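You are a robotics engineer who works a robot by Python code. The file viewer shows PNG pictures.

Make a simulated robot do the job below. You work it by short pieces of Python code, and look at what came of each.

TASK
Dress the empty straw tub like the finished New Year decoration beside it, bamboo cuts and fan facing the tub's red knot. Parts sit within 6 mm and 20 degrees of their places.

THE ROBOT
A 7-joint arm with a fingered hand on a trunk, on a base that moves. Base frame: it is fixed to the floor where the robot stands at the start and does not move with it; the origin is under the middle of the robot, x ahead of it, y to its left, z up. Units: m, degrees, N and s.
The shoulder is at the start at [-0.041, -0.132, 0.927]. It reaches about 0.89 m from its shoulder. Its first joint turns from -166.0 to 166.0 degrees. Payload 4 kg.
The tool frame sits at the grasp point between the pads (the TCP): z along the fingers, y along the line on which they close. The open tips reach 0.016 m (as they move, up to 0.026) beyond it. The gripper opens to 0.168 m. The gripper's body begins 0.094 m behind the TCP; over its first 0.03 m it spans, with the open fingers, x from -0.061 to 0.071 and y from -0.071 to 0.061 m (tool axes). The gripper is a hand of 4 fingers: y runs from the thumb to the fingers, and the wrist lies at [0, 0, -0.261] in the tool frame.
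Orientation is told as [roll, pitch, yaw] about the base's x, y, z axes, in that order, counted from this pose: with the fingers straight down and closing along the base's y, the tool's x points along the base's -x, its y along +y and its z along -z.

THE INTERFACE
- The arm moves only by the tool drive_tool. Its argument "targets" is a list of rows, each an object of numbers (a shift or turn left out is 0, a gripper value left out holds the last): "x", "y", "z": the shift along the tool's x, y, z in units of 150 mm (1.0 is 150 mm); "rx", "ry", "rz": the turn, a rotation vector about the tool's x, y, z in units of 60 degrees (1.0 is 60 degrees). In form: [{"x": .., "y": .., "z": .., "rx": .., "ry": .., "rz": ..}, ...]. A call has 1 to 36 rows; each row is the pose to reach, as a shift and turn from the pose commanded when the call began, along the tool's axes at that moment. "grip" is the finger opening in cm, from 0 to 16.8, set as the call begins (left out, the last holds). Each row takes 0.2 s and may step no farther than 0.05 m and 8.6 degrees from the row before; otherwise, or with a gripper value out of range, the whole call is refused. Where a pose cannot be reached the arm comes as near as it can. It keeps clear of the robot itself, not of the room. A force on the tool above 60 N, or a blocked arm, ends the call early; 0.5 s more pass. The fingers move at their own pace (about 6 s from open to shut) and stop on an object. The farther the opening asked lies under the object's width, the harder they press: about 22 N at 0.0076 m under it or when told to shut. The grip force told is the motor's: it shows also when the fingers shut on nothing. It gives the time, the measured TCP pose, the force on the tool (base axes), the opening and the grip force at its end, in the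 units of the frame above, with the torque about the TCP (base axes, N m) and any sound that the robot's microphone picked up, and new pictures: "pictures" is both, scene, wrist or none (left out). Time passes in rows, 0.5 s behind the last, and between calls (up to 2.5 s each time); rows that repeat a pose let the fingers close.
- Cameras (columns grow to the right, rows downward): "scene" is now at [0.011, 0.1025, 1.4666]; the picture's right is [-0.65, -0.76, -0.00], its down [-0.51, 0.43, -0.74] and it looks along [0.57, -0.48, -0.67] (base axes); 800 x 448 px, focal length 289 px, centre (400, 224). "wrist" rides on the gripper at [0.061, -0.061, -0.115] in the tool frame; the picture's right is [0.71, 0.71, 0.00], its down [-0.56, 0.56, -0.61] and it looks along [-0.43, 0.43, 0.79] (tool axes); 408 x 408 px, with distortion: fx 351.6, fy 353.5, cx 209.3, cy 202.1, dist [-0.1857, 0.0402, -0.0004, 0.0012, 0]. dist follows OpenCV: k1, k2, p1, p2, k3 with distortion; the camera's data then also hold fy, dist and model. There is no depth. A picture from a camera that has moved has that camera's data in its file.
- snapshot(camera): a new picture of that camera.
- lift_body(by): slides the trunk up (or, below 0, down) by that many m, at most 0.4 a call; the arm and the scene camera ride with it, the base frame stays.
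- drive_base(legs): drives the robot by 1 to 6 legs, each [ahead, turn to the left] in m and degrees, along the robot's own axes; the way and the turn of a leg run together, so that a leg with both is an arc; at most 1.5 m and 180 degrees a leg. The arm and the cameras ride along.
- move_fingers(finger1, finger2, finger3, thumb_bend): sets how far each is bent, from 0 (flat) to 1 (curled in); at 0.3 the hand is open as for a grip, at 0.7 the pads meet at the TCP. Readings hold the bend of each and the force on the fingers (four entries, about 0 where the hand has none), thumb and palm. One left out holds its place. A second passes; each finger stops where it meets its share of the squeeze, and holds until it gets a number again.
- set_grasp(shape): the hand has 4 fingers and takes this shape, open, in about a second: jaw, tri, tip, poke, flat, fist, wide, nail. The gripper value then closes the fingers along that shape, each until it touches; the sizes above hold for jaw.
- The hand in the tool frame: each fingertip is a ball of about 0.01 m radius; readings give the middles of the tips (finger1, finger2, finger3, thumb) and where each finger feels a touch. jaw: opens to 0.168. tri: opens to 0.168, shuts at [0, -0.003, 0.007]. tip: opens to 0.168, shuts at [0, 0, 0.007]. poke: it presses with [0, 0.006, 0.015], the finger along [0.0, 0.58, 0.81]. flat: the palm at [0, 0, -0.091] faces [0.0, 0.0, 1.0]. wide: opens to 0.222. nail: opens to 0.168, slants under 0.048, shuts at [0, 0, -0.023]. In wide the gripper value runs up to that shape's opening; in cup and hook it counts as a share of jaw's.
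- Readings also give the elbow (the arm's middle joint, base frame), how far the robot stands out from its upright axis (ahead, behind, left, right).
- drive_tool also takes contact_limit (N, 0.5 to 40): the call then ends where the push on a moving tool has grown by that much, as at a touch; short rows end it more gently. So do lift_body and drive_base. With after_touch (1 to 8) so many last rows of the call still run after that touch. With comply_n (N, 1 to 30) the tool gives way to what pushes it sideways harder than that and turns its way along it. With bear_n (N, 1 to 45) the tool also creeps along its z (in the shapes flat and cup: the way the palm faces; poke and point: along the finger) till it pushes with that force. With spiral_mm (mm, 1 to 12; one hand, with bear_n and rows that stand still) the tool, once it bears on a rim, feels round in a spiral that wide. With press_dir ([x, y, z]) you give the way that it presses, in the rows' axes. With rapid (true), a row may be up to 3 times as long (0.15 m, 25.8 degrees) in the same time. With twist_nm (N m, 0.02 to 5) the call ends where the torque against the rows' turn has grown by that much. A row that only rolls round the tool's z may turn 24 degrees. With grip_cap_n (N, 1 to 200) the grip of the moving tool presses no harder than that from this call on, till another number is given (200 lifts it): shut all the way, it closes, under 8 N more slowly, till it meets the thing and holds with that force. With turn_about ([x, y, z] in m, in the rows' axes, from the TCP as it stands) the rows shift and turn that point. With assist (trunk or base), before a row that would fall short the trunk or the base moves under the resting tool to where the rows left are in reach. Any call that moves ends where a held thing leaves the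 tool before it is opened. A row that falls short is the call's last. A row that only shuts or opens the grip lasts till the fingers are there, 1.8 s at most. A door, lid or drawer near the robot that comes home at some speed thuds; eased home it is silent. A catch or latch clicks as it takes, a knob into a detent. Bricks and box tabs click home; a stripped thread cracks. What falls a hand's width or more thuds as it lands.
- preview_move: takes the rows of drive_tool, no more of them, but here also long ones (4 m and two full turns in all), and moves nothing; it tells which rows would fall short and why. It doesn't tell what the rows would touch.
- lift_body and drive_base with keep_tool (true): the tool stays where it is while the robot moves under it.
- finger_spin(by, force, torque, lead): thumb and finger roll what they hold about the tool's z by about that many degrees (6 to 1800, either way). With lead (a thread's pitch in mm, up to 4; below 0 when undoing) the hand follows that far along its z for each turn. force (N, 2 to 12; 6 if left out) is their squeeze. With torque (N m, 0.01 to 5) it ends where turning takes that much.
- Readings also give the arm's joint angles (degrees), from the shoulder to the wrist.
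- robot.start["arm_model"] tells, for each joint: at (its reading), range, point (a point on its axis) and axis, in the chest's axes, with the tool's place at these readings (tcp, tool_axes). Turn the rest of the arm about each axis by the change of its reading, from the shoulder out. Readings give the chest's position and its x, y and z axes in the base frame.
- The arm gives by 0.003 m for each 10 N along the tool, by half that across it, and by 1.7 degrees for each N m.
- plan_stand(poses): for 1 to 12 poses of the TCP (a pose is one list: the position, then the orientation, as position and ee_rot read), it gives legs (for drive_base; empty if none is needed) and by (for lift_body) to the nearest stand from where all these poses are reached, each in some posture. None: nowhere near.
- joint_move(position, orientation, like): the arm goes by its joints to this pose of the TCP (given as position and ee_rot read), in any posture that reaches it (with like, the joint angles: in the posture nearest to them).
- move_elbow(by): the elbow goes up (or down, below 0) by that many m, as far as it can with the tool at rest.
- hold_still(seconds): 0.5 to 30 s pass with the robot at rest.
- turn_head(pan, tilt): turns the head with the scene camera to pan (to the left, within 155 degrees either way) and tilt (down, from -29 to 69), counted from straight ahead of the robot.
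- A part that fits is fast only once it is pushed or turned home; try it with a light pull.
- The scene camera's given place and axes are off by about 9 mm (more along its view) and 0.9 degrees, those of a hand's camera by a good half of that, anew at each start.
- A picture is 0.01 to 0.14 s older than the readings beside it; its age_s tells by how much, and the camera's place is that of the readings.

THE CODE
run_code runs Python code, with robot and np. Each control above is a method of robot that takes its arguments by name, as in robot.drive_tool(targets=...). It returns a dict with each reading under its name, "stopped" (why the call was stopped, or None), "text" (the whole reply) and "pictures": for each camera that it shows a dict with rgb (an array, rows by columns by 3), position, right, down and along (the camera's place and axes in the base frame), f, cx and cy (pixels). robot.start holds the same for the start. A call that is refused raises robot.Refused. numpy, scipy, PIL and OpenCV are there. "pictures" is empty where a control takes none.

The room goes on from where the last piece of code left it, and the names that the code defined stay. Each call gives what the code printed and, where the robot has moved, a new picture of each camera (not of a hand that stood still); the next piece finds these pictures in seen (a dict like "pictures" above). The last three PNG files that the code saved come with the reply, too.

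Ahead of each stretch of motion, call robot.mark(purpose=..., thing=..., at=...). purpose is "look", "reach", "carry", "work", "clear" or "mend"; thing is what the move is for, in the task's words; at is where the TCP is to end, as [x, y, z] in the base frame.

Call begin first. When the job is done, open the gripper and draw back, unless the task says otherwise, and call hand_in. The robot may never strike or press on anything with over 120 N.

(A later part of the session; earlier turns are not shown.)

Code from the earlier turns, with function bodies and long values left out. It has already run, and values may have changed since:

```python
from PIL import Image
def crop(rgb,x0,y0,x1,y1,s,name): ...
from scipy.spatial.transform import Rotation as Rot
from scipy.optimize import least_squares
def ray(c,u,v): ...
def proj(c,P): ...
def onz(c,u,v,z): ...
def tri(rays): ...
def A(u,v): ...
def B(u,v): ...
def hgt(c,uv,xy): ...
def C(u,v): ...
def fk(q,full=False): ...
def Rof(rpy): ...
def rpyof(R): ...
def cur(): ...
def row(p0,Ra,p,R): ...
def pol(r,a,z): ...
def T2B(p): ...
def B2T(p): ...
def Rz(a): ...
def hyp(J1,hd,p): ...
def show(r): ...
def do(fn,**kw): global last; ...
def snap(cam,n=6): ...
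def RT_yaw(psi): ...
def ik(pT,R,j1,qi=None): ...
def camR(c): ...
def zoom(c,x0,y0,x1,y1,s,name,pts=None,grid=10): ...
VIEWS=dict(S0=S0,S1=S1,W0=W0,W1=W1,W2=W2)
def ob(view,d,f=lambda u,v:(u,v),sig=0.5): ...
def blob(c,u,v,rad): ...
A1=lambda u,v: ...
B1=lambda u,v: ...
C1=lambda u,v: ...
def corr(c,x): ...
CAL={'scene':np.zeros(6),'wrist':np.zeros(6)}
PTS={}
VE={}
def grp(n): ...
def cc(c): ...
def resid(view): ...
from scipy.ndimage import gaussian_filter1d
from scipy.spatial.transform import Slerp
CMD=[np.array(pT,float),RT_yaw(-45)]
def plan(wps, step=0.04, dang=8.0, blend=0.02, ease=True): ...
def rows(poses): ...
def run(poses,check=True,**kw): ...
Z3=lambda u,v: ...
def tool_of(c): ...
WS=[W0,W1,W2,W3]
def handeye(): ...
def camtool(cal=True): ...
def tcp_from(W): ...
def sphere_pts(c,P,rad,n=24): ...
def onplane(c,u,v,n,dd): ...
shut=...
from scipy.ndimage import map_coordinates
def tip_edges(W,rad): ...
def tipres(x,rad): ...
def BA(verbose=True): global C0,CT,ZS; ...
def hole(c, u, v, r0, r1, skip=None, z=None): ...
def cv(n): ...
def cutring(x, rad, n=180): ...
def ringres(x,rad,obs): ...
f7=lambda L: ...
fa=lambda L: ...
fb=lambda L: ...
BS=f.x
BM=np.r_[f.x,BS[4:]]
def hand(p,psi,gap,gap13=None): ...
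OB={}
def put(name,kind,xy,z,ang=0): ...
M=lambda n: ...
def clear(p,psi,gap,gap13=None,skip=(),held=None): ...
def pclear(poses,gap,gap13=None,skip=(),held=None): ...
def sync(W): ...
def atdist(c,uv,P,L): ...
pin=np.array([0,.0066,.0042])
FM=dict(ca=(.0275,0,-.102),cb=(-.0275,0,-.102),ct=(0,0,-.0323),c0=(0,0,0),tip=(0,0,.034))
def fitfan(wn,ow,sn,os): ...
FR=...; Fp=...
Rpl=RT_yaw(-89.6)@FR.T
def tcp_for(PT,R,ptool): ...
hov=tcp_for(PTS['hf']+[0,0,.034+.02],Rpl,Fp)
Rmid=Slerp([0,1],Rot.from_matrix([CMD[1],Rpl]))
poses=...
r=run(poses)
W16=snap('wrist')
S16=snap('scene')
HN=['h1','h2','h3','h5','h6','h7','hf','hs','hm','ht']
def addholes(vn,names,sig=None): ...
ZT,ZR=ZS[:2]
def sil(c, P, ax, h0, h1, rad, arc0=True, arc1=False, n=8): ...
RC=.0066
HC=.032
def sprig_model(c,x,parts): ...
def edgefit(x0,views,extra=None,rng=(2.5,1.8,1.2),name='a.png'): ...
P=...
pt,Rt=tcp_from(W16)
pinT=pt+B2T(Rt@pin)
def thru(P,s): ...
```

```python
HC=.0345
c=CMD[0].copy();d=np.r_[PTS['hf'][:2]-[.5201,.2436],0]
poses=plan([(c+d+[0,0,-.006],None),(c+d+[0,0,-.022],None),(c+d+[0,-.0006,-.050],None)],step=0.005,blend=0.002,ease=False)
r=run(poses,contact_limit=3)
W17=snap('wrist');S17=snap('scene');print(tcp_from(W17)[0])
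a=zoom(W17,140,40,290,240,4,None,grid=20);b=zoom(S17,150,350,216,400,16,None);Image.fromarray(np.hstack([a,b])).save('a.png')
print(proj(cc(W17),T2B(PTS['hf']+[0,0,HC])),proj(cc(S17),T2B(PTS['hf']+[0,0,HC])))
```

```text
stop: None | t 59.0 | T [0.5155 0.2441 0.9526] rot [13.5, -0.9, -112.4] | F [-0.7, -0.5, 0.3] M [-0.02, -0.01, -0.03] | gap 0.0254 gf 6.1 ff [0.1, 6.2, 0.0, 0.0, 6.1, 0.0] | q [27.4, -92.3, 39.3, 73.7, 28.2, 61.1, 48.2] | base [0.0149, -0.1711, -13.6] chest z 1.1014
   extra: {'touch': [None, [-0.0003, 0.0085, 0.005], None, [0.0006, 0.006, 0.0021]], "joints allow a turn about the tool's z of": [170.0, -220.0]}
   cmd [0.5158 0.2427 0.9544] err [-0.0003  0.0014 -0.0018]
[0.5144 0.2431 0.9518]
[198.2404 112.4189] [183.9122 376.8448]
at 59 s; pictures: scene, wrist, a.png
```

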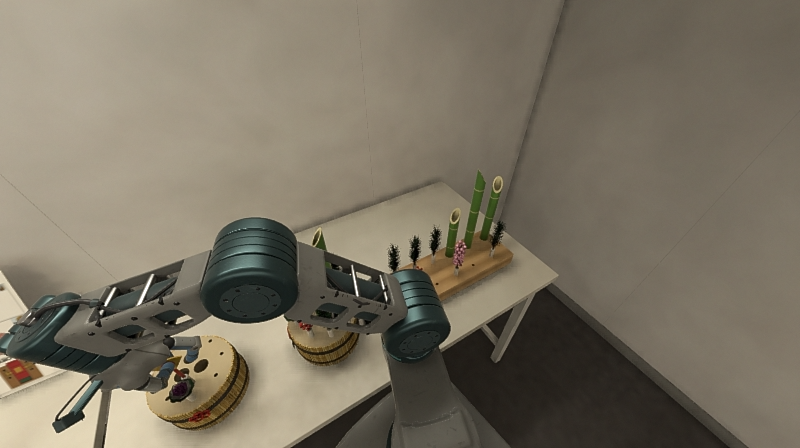

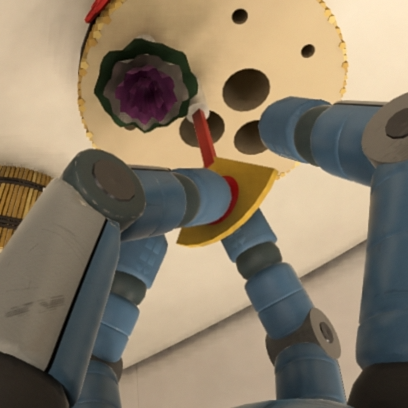

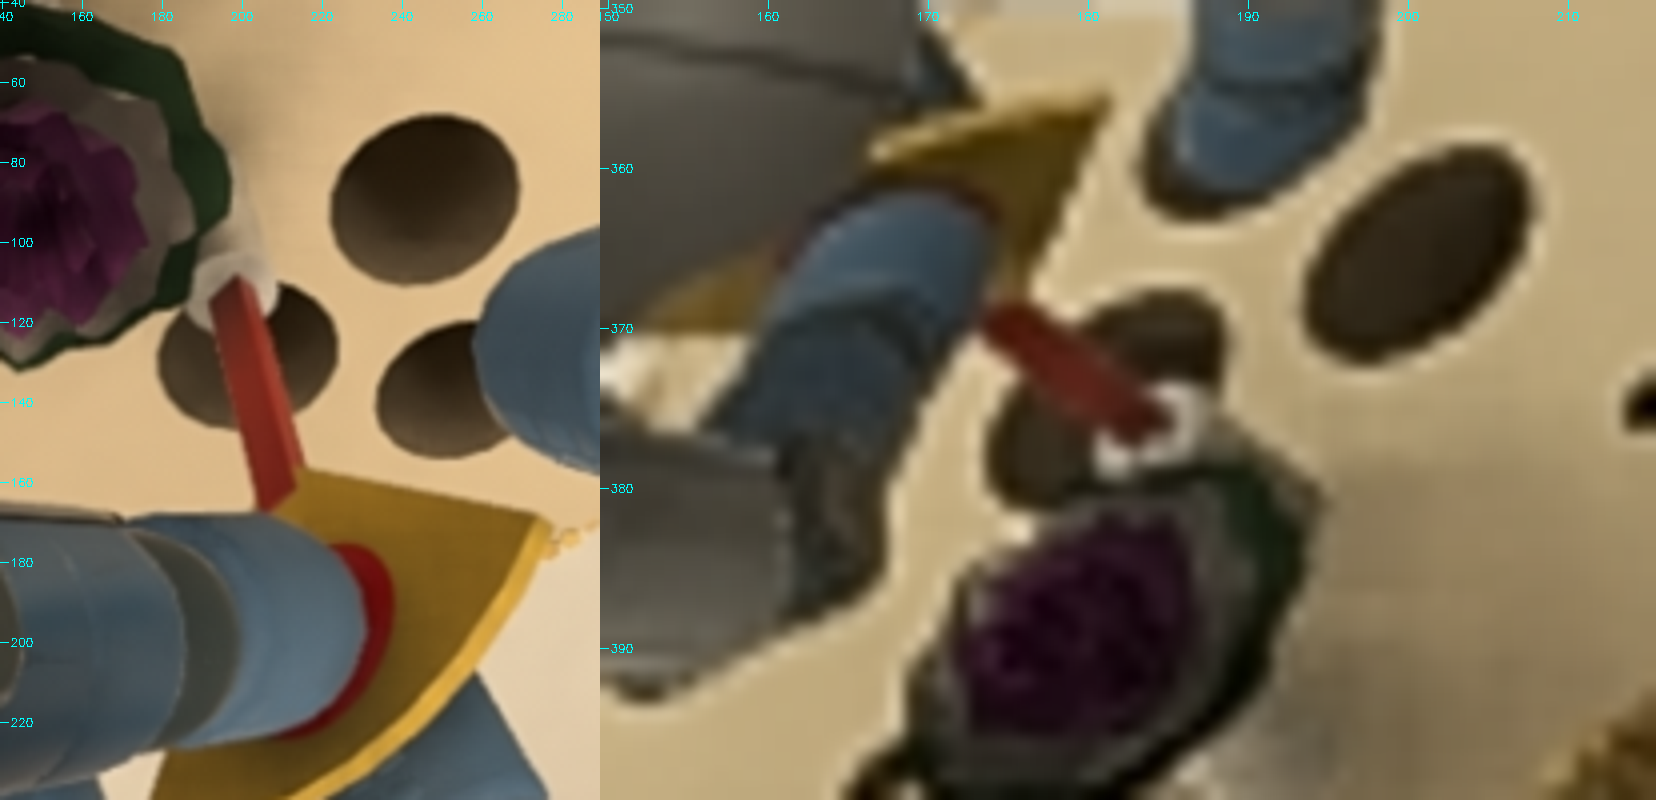

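```python
import copy
put('fan','fan',PTS['hf'],ZT,90.4)
SRC=dict(berry=PTS['t_berry'],plum=PTS['t_plum'],p1=PTS['t_p1'],p2=PTS['t_p2'],p3=PTS['t_p3'],p4=PTS['t_p4'],bs=BS,bm=BM,bt=(BS+BM)/2)
def scan(xy,z,gap,skip,yaws=range(-195,21,5)):
    return [(y,)+min(clear((xy[0],xy[1],z+dz),y,gap,None,skip) for dz in(0,.015,.03,.05,.07)) for y in yaws]
def peaks(L): return [L[i] for i in range(len(L)) if L[i][1]>=max(l[1] for l in L[max(0,i-3):i+4])][:8]
def tryorder(order):
    global OB
    keep=copy.deepcopy(OB)
    for n,k,hn,gh,gap in order:
        print(n,'->',hn,'pick',peaks(scan(SRC[n],ZR+gh+.007,gap,(n,))));print('      place',peaks(scan(PTS[hn],ZT+gh+.007-(.02 if k[0]=='b' and k!='berry' else 0),gap,(n,))))
        put(n,k,PTS[hn],ZT-(.02 if k in('bs','bm','bt') else 0))
    OB=keep
tryorder([('berry','berry','h3',.08,.045),('plum','plum','h5',.11,.045),('p1','pine','h2',.115,.04),('p2','pine','h1',.115,.04),('p3','pine','h6',.115,.04),('p4','pine','h7',.115,.04),('bs','bs','hs',.148,.038),('bm','bm','hm',.205,.038),('bt','bt','ht',.26,.038)])
```

```text
berry -> h3 pick [(-180, 0.0098, 'p1'), (-135, 0.0067, 'p2'), (-90, 0.0098, 'p1'), (-45, 0.0067, 'p2'), (0, 0.0098, 'p1')]
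      place [(-155, 0.0086, 'fan'), (-65, 0.0086, 'fan'), (20, 0.0061, 'fan')]
plum -> h5 pick [(-175, 0.0111, 'p3'), (-140, 0.0088, 'p3'), (-85, 0.0111, 'p3'), (-50, 0.0088, 'p3'), (5, 0.0111, 'p3')]
      place [(-195, 0.004, 'fan'), (-120, 0.0104, 'fan'), (-30, 0.0104, 'fan')]
p1 -> h2 pick [(-195, 0.0025, 'p2'), (-135, 0.0247, 'p2'), (-45, 0.0247, 'p2'), (20, 0.0055, 'p2')]
      place [(-155, 0.011, 'berry'), (-65, 0.011, 'berry'), (20, 0.0087, 'berry')]
p2 -> h1 pick [(-195, 0.0026, 'p3'), (-135, 0.024, 'p3'), (-45, 0.024, 'p3'), (20, 0.0049, 'p3')]
      place [(-195, 0.0046, 'p1'), (-110, 0.0083, 'p1'), (-20, 0.0083, 'p1')]
p3 -> h6 pick [(-195, -0.0091, 'bs'), (-135, 0.0216, 'bs'), (-45, 0.0216, 'bs'), (20, -0.0024, 'bs')]
      place [(-195, 0.0008, 'plum'), (-115, 0.0072, 'plum'), (-25, 0.0072, 'plum')]
p4 -> h7 pick [(-170, 0.0069, 'bt'), (-135, 0.0077, 'bt'), (-90, 0.0145, 'bm'), (-45, 0.0077, 'bt'), (0, 0.0145, 'bm')]
      place [(-160, 0.0076, 'p3'), (-70, 0.0076, 'p3'), (20, 0.0076, 'p3')]
bs -> hs pick [(-195, -0.0005, 'bt'), (-140, 0.0179, 'bt'), (-50, 0.0179, 'bt'), (20, 0.0034, 'bt')]
      place [(-195, -0.0084, 'p1'), (-135, -0.0013, 'p1'), (-130, -0.0013, 'p2'), (-45, -0.0013, 'p1'), (-40, -0.0013, 'p2'), (20, -0.0152, 'p1')]
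bm -> hm pick [(-195, -0.0005, 'bt'), (-155, 0.0052, 'bt'), (-115, 0.0048, 'bt'), (-50, 0.0195, 'bt'), (-40, 0.0195, 'bt'), (20, 0.0035, 'bt')]
      place [(-195, 0.0009, 'bs'), (-135, 0.0103, 'bs'), (-45, 0.0103, 'bs'), (20, 0.0019, 'bs')]
bt -> ht pick [(-195, 0.4031, 'Mh7'), (-165, 0.4026, 'Mh7'), (-45, 0.419, 'Mh7'), (20, 0.4043, 'Mh7')]
      place [(-165, 0.0071, 'bm'), (-75, 0.0071, 'bm'), (15, 0.0071, 'bm')]
at 59 s; pictures: none, as the robot has not moved
```

```python
sync(W17);c=CMD[0].copy()
robot.mark(purpose='clear',thing='fan',at=T2B(c+[0,0,.07]).tolist())
r=run([tuple(CMD)]+plan([(c+[0,0,.03],None),(c+[-.02,-.01,.07],-90)],step=0.03,blend=.01),grip=6.4,grip_cap_n=200)
W18=snap('wrist');WS.append(W18);S18=snap('scene')
a=zoom(W18,100,20,330,220,4,None,grid=20);b=zoom(S18,150,350,216,400,16,None);Image.fromarray(np.hstack([a,b])).save('a.png')
assert abs(r['joint angles'][4])<5
g=PTS['t_berry'][:2]
robot.mark(purpose='reach',thing='red berry sprig',at=T2B([*g,ZR+.087]).tolist())
poses=plan([((0.42,0.10,1.06),-90),((0.385,-0.08,1.06),-90),((0.41,-0.25,1.04),-90),((*g,1.0),-90),((*g,0.945),-90)],step=0.045,blend=0.025)
print(len(poses),pclear(poses,.06))
assert pclear(poses,.06)[0]>0.005
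r=run(poses,grip=4.8)
W19=snap('wrist');WS.append(W19);S19=snap('scene');print(tcp_from(W19)[0])
zoom(W19,130,50,290,230,5,'b.png',[proj(cc(W19),T2B([*g,ZR+h])) for h in(0,.0345,.06,.08,.11)])
```

```text
stop: None | t 61.9 | T [0.4938 0.2339 1.0241] rot [0.3, -0.2, -113.6] | F [0.4, 0.4, 0.5] M [-0.01, -0.01, -0.01] | gap 0.0646 gf 0.0 ff [0.0, 0.1, 0.0, 0.0, 0.0, 0.1] | q [31.8, -88.1, 38.9, 58.3, 3.0, 83.0, 63.4] | base [0.0149, -0.1711, -13.6] chest z 1.1028
   extra: {"joints allow a turn about the tool's z of": [180.0, -230.0]}
   cmd [0.4948 0.2335 1.0221] err [-0.0011  0.0004  0.002 ]
18 (0.0279, 'p1', 18)
stop: None | t 66.0 | T [ 0.497  -0.3449  0.9476] rot [-0.1, -0.1, -113.7] | F [0.7, -0.4, 0.4] M [0.04, 0.03, 0.02] | gap 0.0487 gf 0.1 ff [0.0, 0.0, 0.0, 0.0, 0.0, 0.1] | q [93.7, -77.6, 11.7, 115.2, 0.3, 53.1, -6.3] | base [0.0149, -0.1711, -13.6] chest z 1.1018
   extra: {"joints allow a turn about the tool's z of": [180.0, -160.0]}
   cmd [ 0.4968 -0.3447  0.945 ] err [ 0.0001 -0.0003  0.0026]
[ 0.4966 -0.3446  0.9474]
at 66 s; pictures: scene, wrist, a.png, b.png
```

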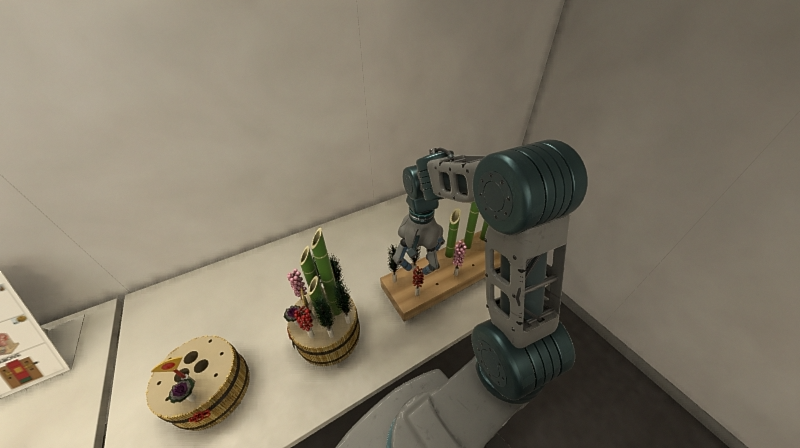

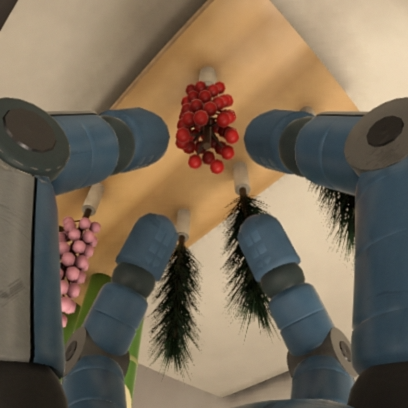

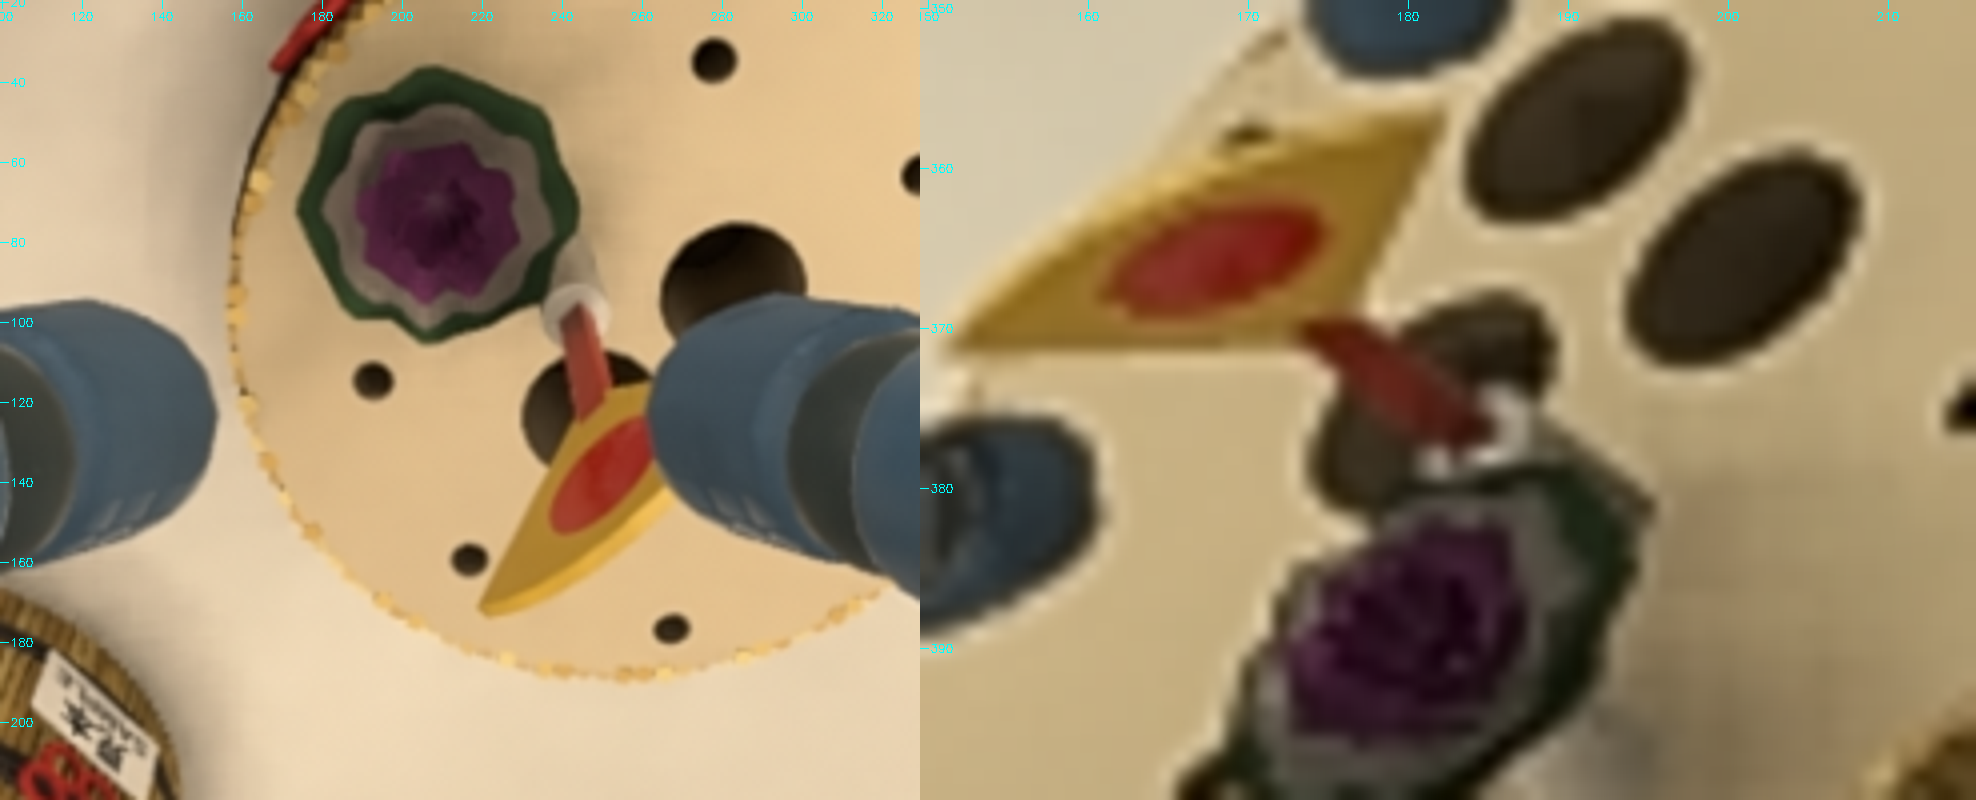

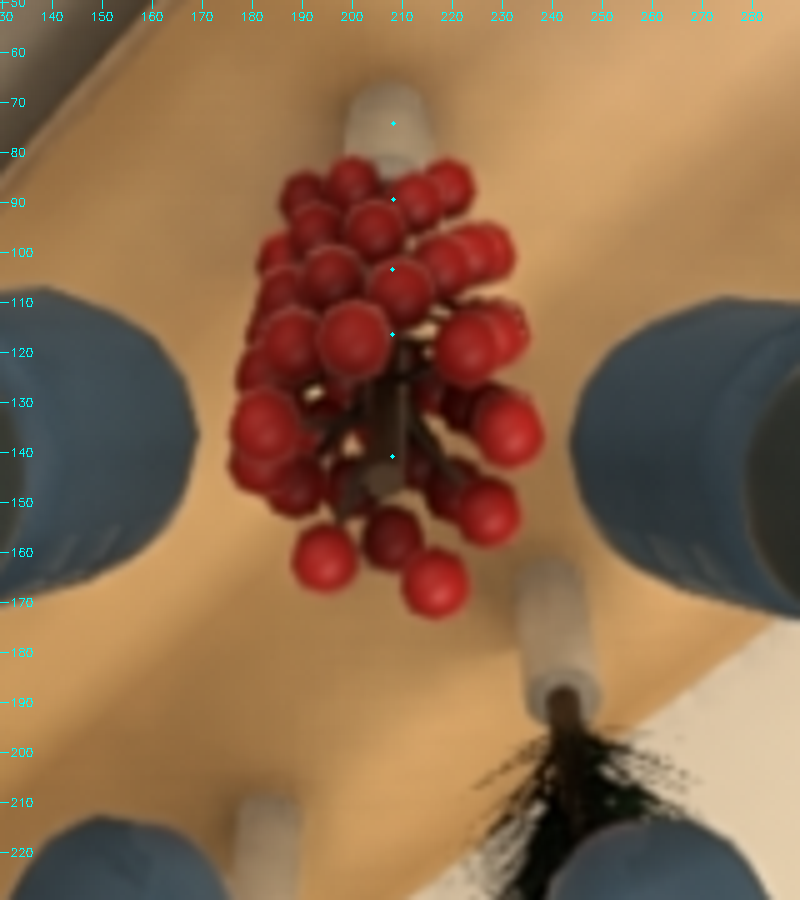

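```python
VIEWS.update(W18=W18,W19=W19)
addholes('W18',['h2','h3','h5','h1'])
ob('W19',dict(b_berry=(207.5,74.2),t_p2=(242.3,190),berrytop=(206.3,145)),sig=.6);ob('W2',dict(berrytop=(345.5,182.3)),sig=.8)
BA(False);ZT,ZR=ZS[:2];print(PTS['berrytop'],PTS['b_berry'],PTS['t_berry'])
sync(W19);g=(PTS['b_berry']+(PTS['berrytop']-PTS['b_berry'])*.7)[:2]
assert np.linalg.norm(g-PTS['t_berry'][:2])<.002
r=run(plan([((*g,ZR+.087),-90)],step=0.015))
W20=snap('wrist');WS.append(W20)
r=shut(8,2)
W21=snap('wrist')
a=zoom(W20,130,70,290,290,4,None,grid=20);b=zoom(W21,130,70,290,290,4,None,grid=20);Image.fromarray(np.hstack([a,b])).save('a.png')
```

```text
h2 [-1.9 -0.9] 4.3; h3 [-2.  -0.7] 4.3; h5 [-1.7 -0.5] 4.4; h1 [-1.9 -1. ] 4.3; 
cal {'scene': array([-0.0015,  0.0084,  0.0071, -0.011 , -0.0085,  0.0037]), 'wrist': array([-0.0002, -0.0019,  0.0072,  0.0064,  0.0033,  0.0001])} sd [0.0017 0.0026 0.001  0.0029 0.0016 0.0013 0.0002 0.0003 0.0006 0.0012
 0.0012 0.0011] Z [0.8486 0.7874 0.8202] [0.0008 0.0008 0.0009] tip r 0.009647906176427417 cam in tool [ 0.0594 -0.0589 -0.1097]
{'S0': 0.61, 'S1': 0.4, 'S15': 0.32, 'S16': 0.21, 'S8': 0.14, 'S9': 0.19, 'W1': 0.63, 'W11': 0.38, 'W12': 0.24, 'W15': 0.17, 'W16': 0.36, 'W18': 0.36, 'W19': 0.43, 'W2': 0.39, 'W3': 0.28, 'W4': 0.88, 'W6': 0.22, 'W8': 0.13, 'W9': 0.21}
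[ 0.4964 -0.3452  0.9011] [ 0.4965 -0.3449  0.7874] [ 0.4965 -0.3446  0.8202]
stop: None | t 67.8 | T [ 0.497  -0.3459  0.8745] rot [0.0, -0.1, -113.7] | F [0.6, 0.0, -0.1] M [0.03, -0.03, -0.01] | gap 0.0487 gf 0.0 ff [0.0, 0.1, 0.2, 0.1, 0.0, 0.0] | q [93.0, -76.7, 21.1, 119.6, 0.2, 39.2, -6.4] | base [0.0149, -0.1711, -13.6] chest z 1.1018
   extra: {"joints allow a turn about the tool's z of": [180.0, -160.0]}
   cmd [ 0.4964 -0.3451  0.8744] err [ 0.0005 -0.0009  0.0001]
stop: None | t 69.3 | T [ 0.4971 -0.3459  0.8746] rot [0.3, -0.2, -113.5] | F [-0.3, 0.4, 0.4] M [0.05, -0.04, -0.02] | gap 0.0293 gf 8.1 ff [6.7, 6.9, 6.7, 0.0, 6.0, 0.0] | q [93.0, -76.7, 21.0, 119.6, 0.2, 39.2, -6.4] | base [0.0149, -0.1711, -13.6] chest z 1.1018
   extra: {'mean force': [0.17, -0.06, 0.35], 'touch': [[0.0173, 0.0006, 0.0059], [0.0014, 0.0179, 0.0062], [-0.0152, 0.0024, 0.0059], [0.001, -0.0142, 0.0054]], "joints allow a turn about the tool's z of": [180.0, -160.0]}
[[0.024, -0.0008, 0.006], [-0.0003, 0.0253, 0.0067], [-0.0223, -0.0002, 0.0063], [0.0004, -0.0222, 0.0053]] [0.63, 0.63, 0.64, 0.63]
at 69 s; pictures: scene, wrist, a.png
```

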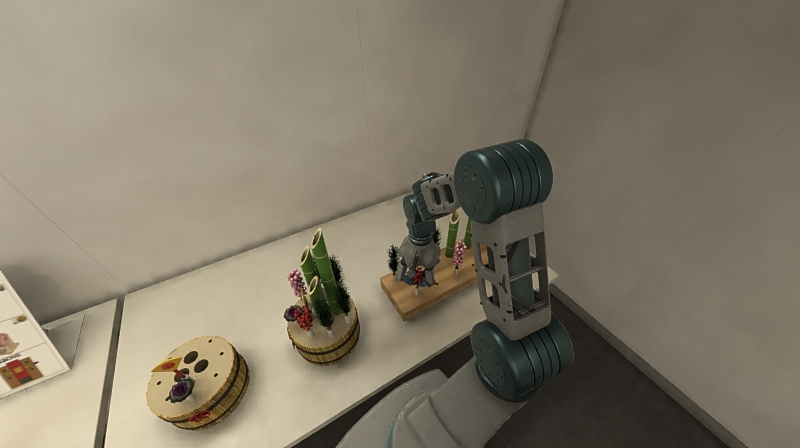

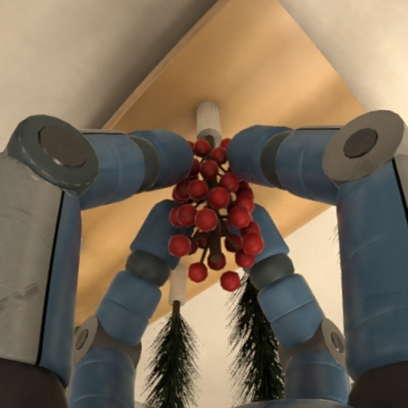

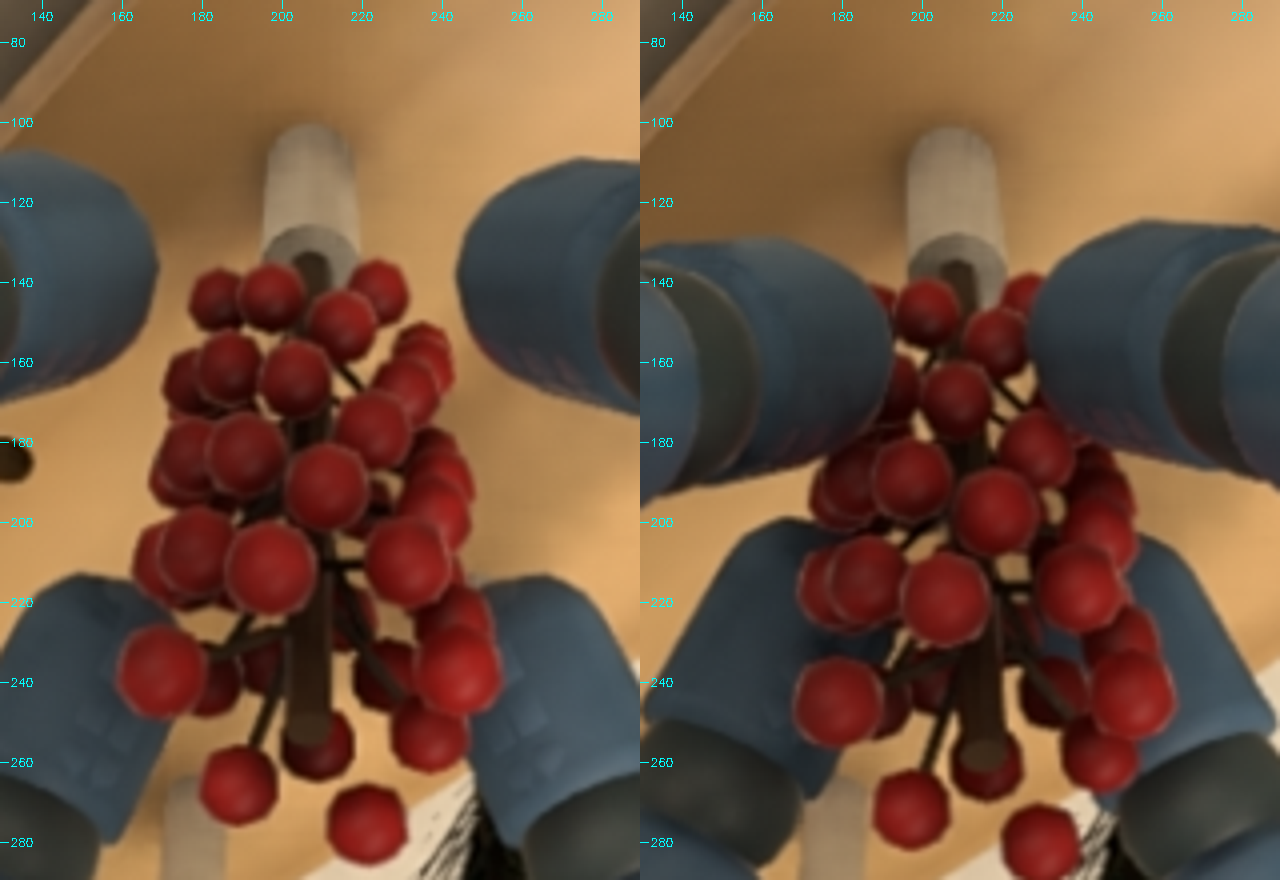

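```python
def carry(name,hn,gh,y0,y1,via,hz=.02,gap=.03,rad=.018,zc=1.07,step=.04,go=True,lift=.075):
    H=PTS[hn];c=CMD[0].copy();hov=H+[0,0,gh+.036+hz]
    robot.mark(purpose='carry',thing=THING[name],at=T2B(H+[0,0,gh]).tolist())
    pts=[c+[0,0,lift]]+via+[np.r_[hov[:2],max(via[-1][2]-.005,hov[2]+.02)],hov]
    n=len(pts);ys=[y0]+list(np.linspace(y0,y1,n-3))+[y1,y1]
    poses=plan(list(zip(pts,ys)),step=step,blend=.015)
    cl=pclear(poses,gap,None,(name,),[(0,gh-.06,rad),(gh-.06,gh+.036,.007)]);print(len(poses),cl)
    assert cl[0]>.003
    if go: return run(poses)
THING=dict(berry='red berry sprig',plum='plum blossom sprig',p1='pine sprig',p2='pine sprig',p3='pine sprig',p4='pine sprig',bs='short bamboo',bm='medium bamboo',bt='tall bamboo')
NV=[21]
def look():
    NV[0]+=1;w=snap('wrist');s=snap('scene');WS.append(w);VIEWS['W%d'%NV[0]]=w;VIEWS['S%d'%NV[0]]=s;print('view',NV[0],'tcp',tcp_from(w)[0]);return w,s
r=carry('berry','h3',.087,-90,-65,[(0.42,-0.29,1.03),(0.385,-0.1,1.06),(0.42,0.06,1.05),(0.48,0.15,1.03)])
W,S=look();print(r['fingertips'])
zoom(W,100,10,320,160,6,'a.png',[proj(cc(W),T2B(PTS[n])) for n in HN]);zoom(S,170,330,240,390,14,'b.png',[proj(cc(S),T2B(PTS[n])) for n in HN],grid=5)
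```

```text
21 (0.0106, 'fan', 21)
stop: None | t 74.0 | T [0.5127 0.1952 0.9899] rot [-0.2, -0.3, -88.5] | F [-0.8, 0.3, -0.4] M [-0.01, -0.03, 0.02] | gap 0.0287 gf 7.8 ff [7.1, 7.2, 6.5, 0.0, 5.9, 0.1] | q [35.0, -86.5, 35.3, 70.9, 0.2, 74.1, 36.5] | base [0.0149, -0.1711, -13.6] chest z 1.102
   extra: {'touch': [[0.017, 0.0017, 0.0057], [0.0014, 0.0165, 0.0063], [-0.0145, 0.0017, 0.0058], [0.0009, -0.0149, 0.0063]], "joints allow a turn about the tool's z of": [130.0, -200.0]}
   cmd [0.5138 0.1954 0.9917] err [-0.0011 -0.0001 -0.0018]
view 22 tcp [0.5131 0.1961 0.9901]
[[0.024, -0.0008, 0.006], [-0.0001, 0.0244, 0.0065], [-0.0223, -0.0002, 0.0063], [0.0004, -0.0222, 0.0053]]
at 74 s; pictures: scene, wrist, a.png, b.png
```

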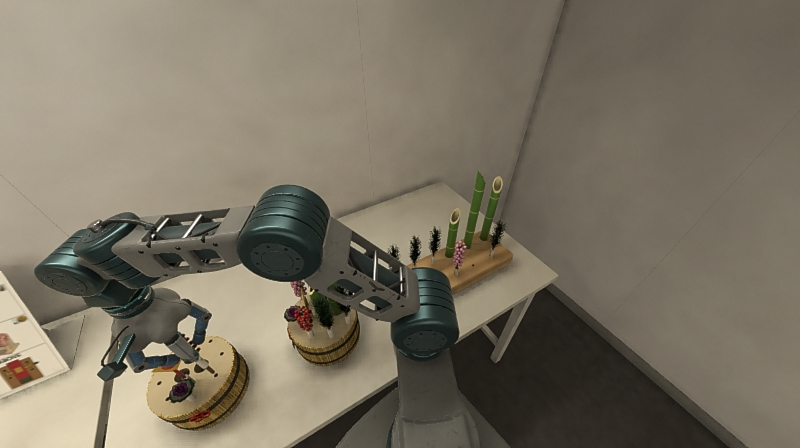

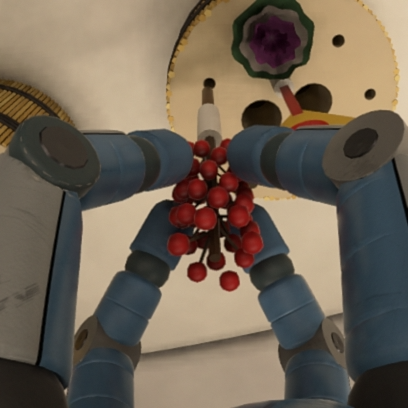

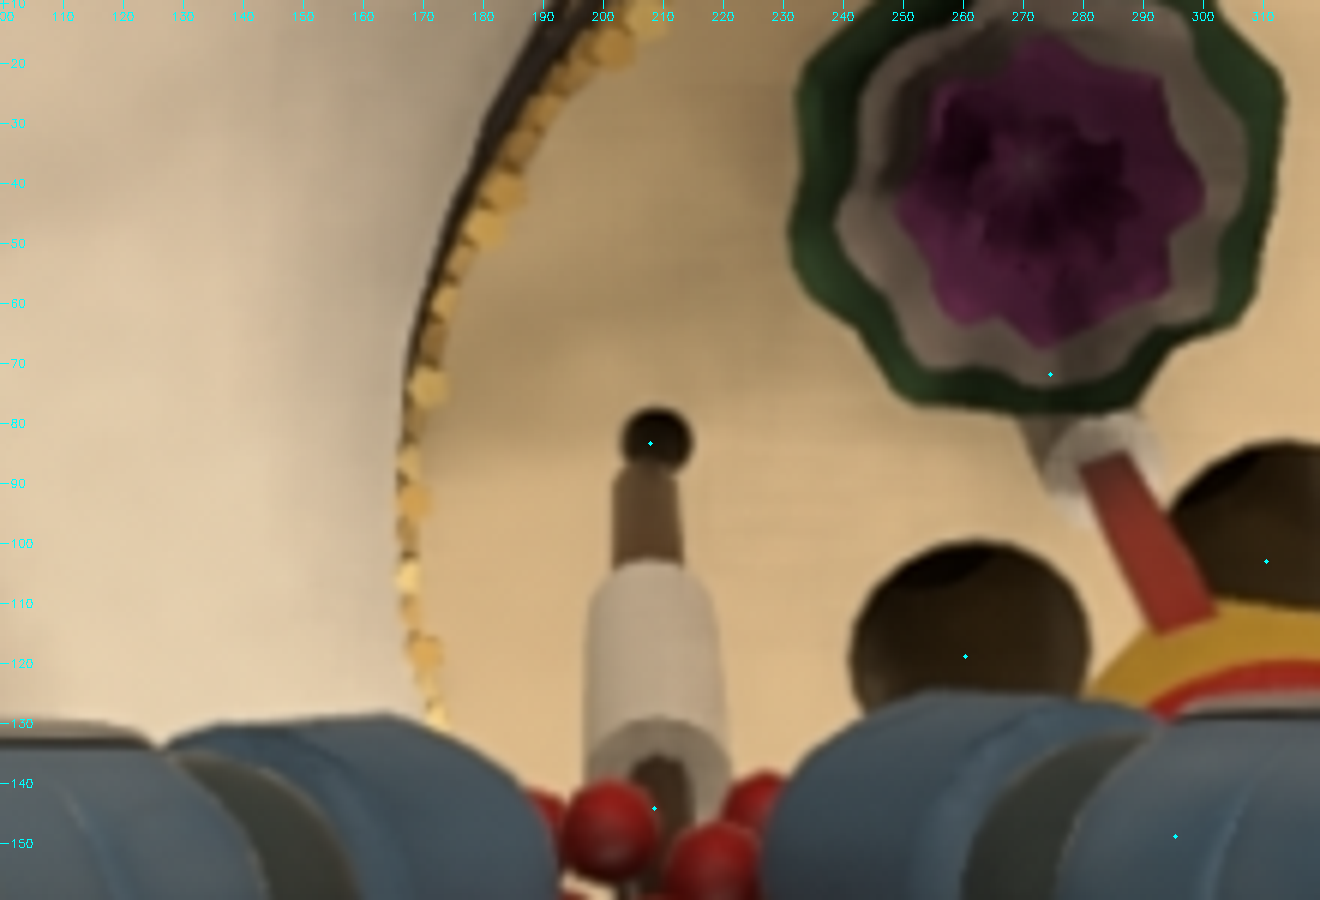

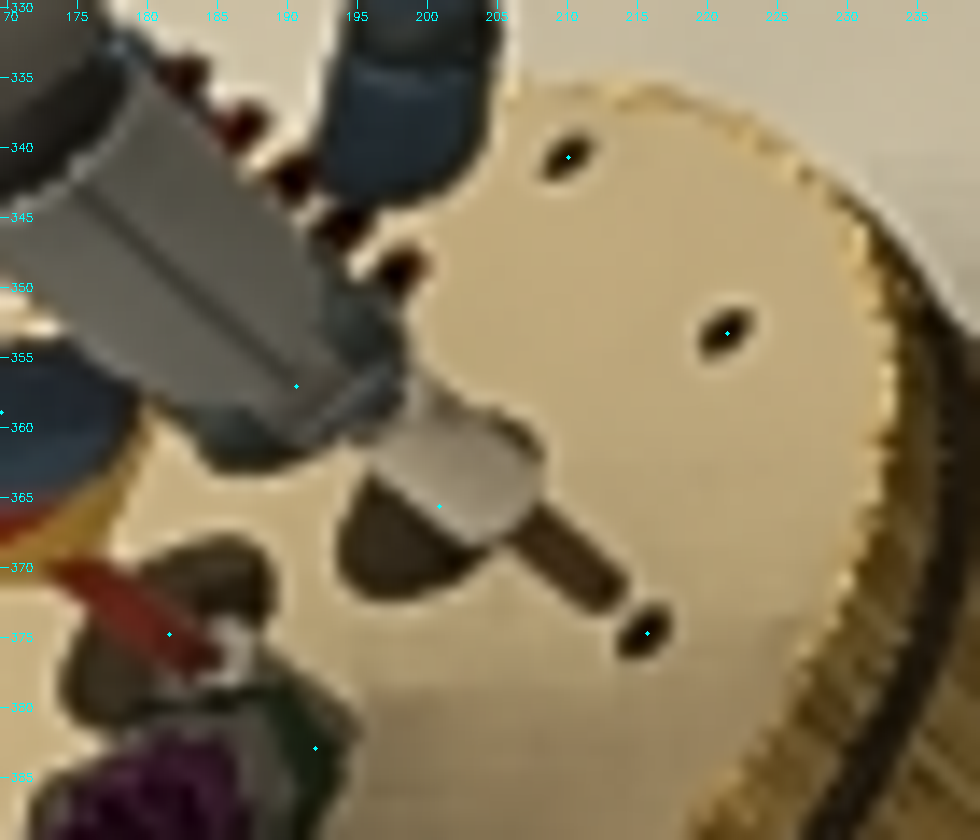

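```python
def register(vn,names,part=()):
    c=VIEWS[vn];c2=cc(c);O=[]
    for n in names:
        P=T2B(PTS[n]);uv=proj(c2,P);big=n in('hs','hm','ht')
        if c['cam']=='scene' and not big: O.append((P,blob(c,*uv,3.0)));continue
        rp=(.0157 if big else .0045)*c['f']/((P-c2['position'])@c2['along'])
        h=hole(c,*uv,rp*.6-1,rp*1.15+2.5,z=PTS[n][2],skip=(20,160) if n in part else None);O.append((P,h[0]));print(n,np.round((h[2]-PTS[n])[:2]*1000,1),round(h[1]*1000,1),end='; ')
    f=least_squares(lambda e:np.r_[np.concatenate([(proj(corr(c,CAL[c['cam']]+e),P)-uv)/.15 for P,uv in O]),e/([.0008]*3+[.0012]*3)],np.zeros(6),x_scale=.001,loss='soft_l1');VE[vn]=f.x;print(vn,np.round(f.fun,1));return cv(vn)
cw=register('W22',['h3','h5','h6'],('h3',));cs=register('S22',['h1','h2'])
def gripT(W):
    pt,Rt=tcp_from(W);f=np.array(W['r']['fingertips']);return pt+B2T(Rt@np.array([(f[0,0]+f[2,0])/2,(f[1,1]+f[3,1])/2,.006]))
G=gripT(W);print(G)
P,e=tri([ray(cw,207.2,91),ray(cs,212.5,371.8)]);print(B2T(P),e)
PW=[(0,HC,RC,True,True),(-.034,-.014,.0035,True,False,5)];PS=[(0,.02,RC,True,False,5),(-.034,-.008,.0035,True,False,6)]
x=edgefit(np.r_[B2T(P)+[0,0,.034],0,0],[(cw,PW),(cs,PS)],thru(G,.001));print(PTS['h3'])
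```

```text
h3 [0.2 0.8] 4.3; h5 [0.4 0.7] 4.4; h6 [0.1 0.9] 4.4; W22 [ 0.1  0.2  0.2 -1.5 -0.5  1.  -1.   0.1 -0.1 -0.1 -0.4  0. ]
S22 [-0.3  0.   0.3 -0.   0.1  0.   0.   0.   0.1 -0.1]
[0.5137 0.1973 0.984 ]
[0.5127 0.1945 0.8672] [7.332439794518544e-06, 7.332439794561429e-06]
sleeve foot [0.5137 0.1949 0.9016] lean deg [2.223  0.7085] sd [0.0002 0.0001 0.0005 0.0036 0.0024] rms 0.87 tip [0.5123 0.1945 0.8656]
[0.5138 0.1954 0.8487]
at 74 s; pictures: a.png
```

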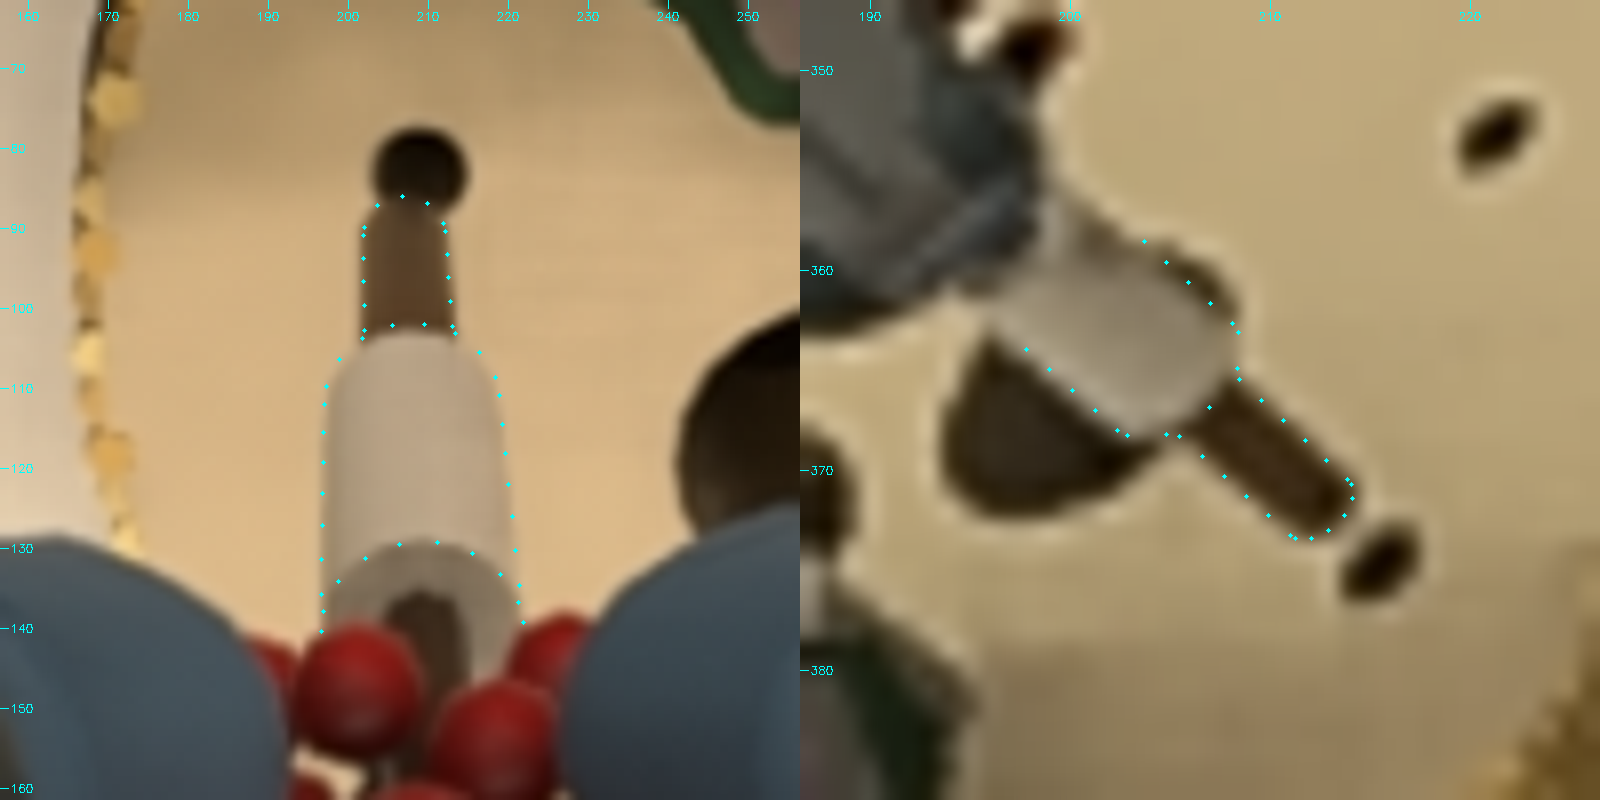

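```python
def insert(hn,tip,footz,lean=(0,0),limit=3,extra=.0005):
    H=PTS[hn];c=CMD[0].copy();d=np.r_[H[:2]-np.array(tip[:2]),0];D=footz-H[2];h=D-.035;b=-np.r_[np.array(lean)*.05,0]
    poses=plan([(c+d+[0,0,-max(h-.008,.002)],None),(c+d+[0,0,-h-.007],None),(c+d+b+[0,0,-D-extra],None)],step=0.005,blend=0.002,ease=False)
    r=run(poses,contact_limit=limit)
    W,S=look();x=np.r_[H,0,0];ims=[]
    for c_ in(cc(W),cc(S)):
        uv=sprig_model(c_,x,[(0,HC,RC,True,True)])[0];m=uv.mean(0).astype(int);hw=50 if c_['cam']=='wrist' else 20
        ims.append(zoom(c_,m[0]-hw,m[1]-hw,m[0]+hw,m[1]+hw,300//hw,None,uv))
    Image.fromarray(np.hstack(ims)).save('a.png');return W,S
W,S=insert('h3',(.5125,.1945),.9016,np.radians([1.5,1.0]))
```

```text
stop: None | t 76.7 | T [0.5134 0.194  0.9372] rot [-0.1, -0.2, -88.5] | F [-0.4, 0.1, 0.1] M [0.03, -0.03, 0.0] | gap 0.0287 gf 8.3 ff [7.1, 7.4, 5.6, 0.0, 5.9, 0.1] | q [36.7, -88.2, 39.3, 75.0, 0.1, 65.9, 36.5] | base [0.0149, -0.1711, -13.6] chest z 1.102
   extra: {'touch': [[0.0175, 0.0008, 0.0059], [0.0012, 0.0169, 0.0058], [-0.0147, 0.0021, 0.0061], [0.0014, -0.0145, 0.0067]], "joints allow a turn about the tool's z of": [130.0, -200.0]}
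   cmd [0.5138 0.1953 0.9383] err [-0.0004 -0.0013 -0.0011]
view 23 tcp [0.5136 0.1954 0.9368]
at 77 s; pictures: scene, wrist, a.png
```

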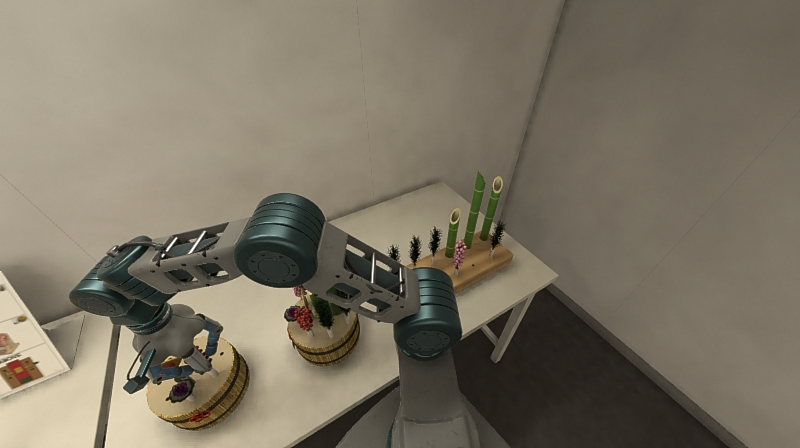

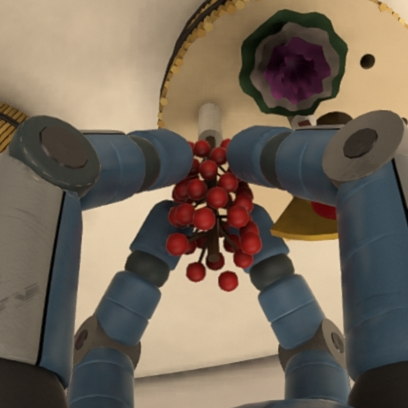

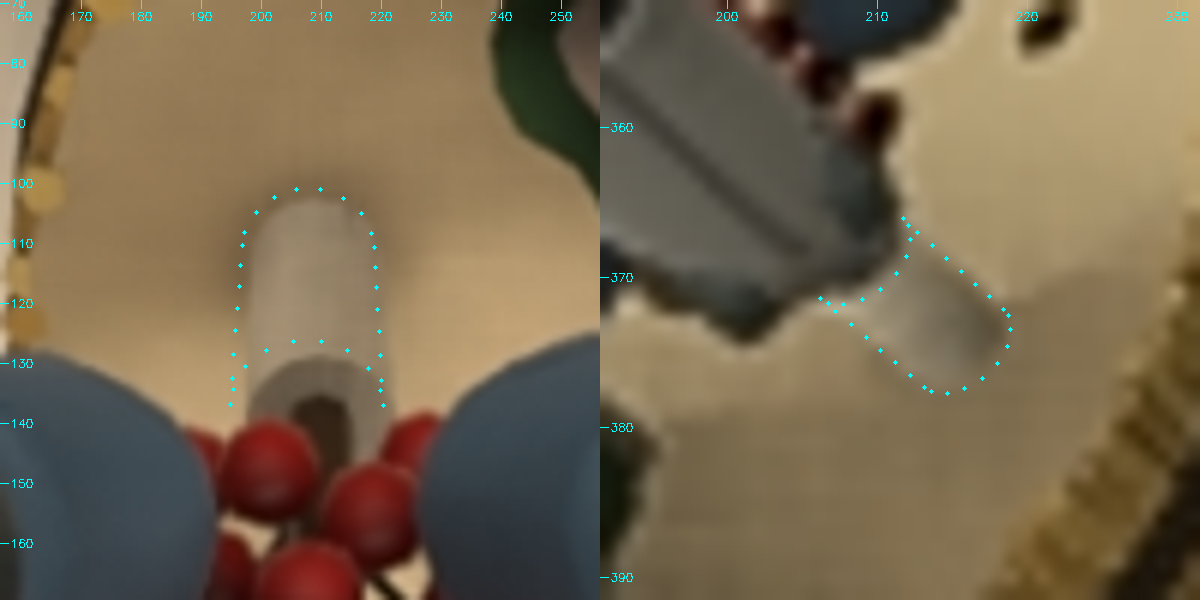

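```python
def release(name,kind,hn,grip,up,dz=0):
    c=CMD[0].copy();put(name,kind,PTS[hn],ZT+dz)
    robot.mark(purpose='clear',thing=THING[name],at=T2B(c+[0,0,up]).tolist())
    return run([tuple(CMD)]+plan([(c+[0,0,up],None)],step=0.035),grip=grip,grip_cap_n=200)
def goto(name,gh,y0,y1,via,hz,grip,step=.045):
    g=np.array(SRC[name][:2]);robot.mark(purpose='reach',thing=THING[name],at=T2B([*g,ZR+gh]).tolist())
    pts=via+[(*g,ZR+hz+.035),(*g,ZR+hz)];ys=list(np.linspace(y0,y1,len(via)+1))[1:]+[y1,y1]
    poses=plan(list(zip(pts,ys)),step=step,blend=.02);cl=pclear(poses,grip/100);print(len(poses),cl);assert cl[0]>.004
    run(poses,grip=grip);W,S=look()
    zoom(W,130,30,290,230,5,'b.png',[proj(cc(W),T2B([*g,ZR+h])) for h in(0,.0345,.06,.08,.11,.14)]);return W,S
release('berry','berry','h3',4.5,.075)
W,S=look();zoom(W,100,0,408,230,4,'a.png',grid=20)
W,S=goto('plum',.112,-65,-85,[(0.43,0.08,1.06),(0.385,-0.1,1.06),(0.41,-0.36,1.04)],.178,4.8)
```

```text
stop: None | t 79.0 | T [0.5143 0.1971 1.0116] rot [-0.1, -0.2, -88.5] | F [-0.4, 0.3, -0.1] M [-0.01, -0.01, -0.02] | gap 0.0464 gf 0.1 ff [0.0, 0.0, 0.1, 0.1, 0.0, 0.0] | q [34.3, -85.9, 34.1, 68.3, 0.2, 77.8, 36.5] | base [0.0149, -0.1711, -13.6] chest z 1.1018
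   extra: {"joints allow a turn about the tool's z of": [210.0, -200.0]}
   cmd [0.5138 0.1953 1.0133] err [ 0.0004  0.0018 -0.0017]
view 24 tcp [0.5128 0.1969 1.012 ]
20 (0.024, 'bs', 20)
stop: None | t 83.3 | T [ 0.4986 -0.4951  0.9662] rot [0.1, 0.0, -108.4] | F [-0.9, 0.2, -0.5] M [0.0, -0.04, -0.02] | gap 0.0502 gf 0.0 ff [0.1, 0.0, 0.0, 0.1, 0.1, 0.0] | q [97.0, -58.8, 21.2, 98.0, 0.0, 60.9, -33.2] | base [0.0149, -0.1711, -13.6] chest z 1.1024
   extra: {"joints allow a turn about the tool's z of": [210.0, -140.0]}
   cmd [ 0.4991 -0.495   0.9654] err [-0.0005 -0.0001  0.0008]
view 25 tcp [ 0.4973 -0.4956  0.9658]
at 83 s; pictures: scene, wrist, a.png, b.png
```

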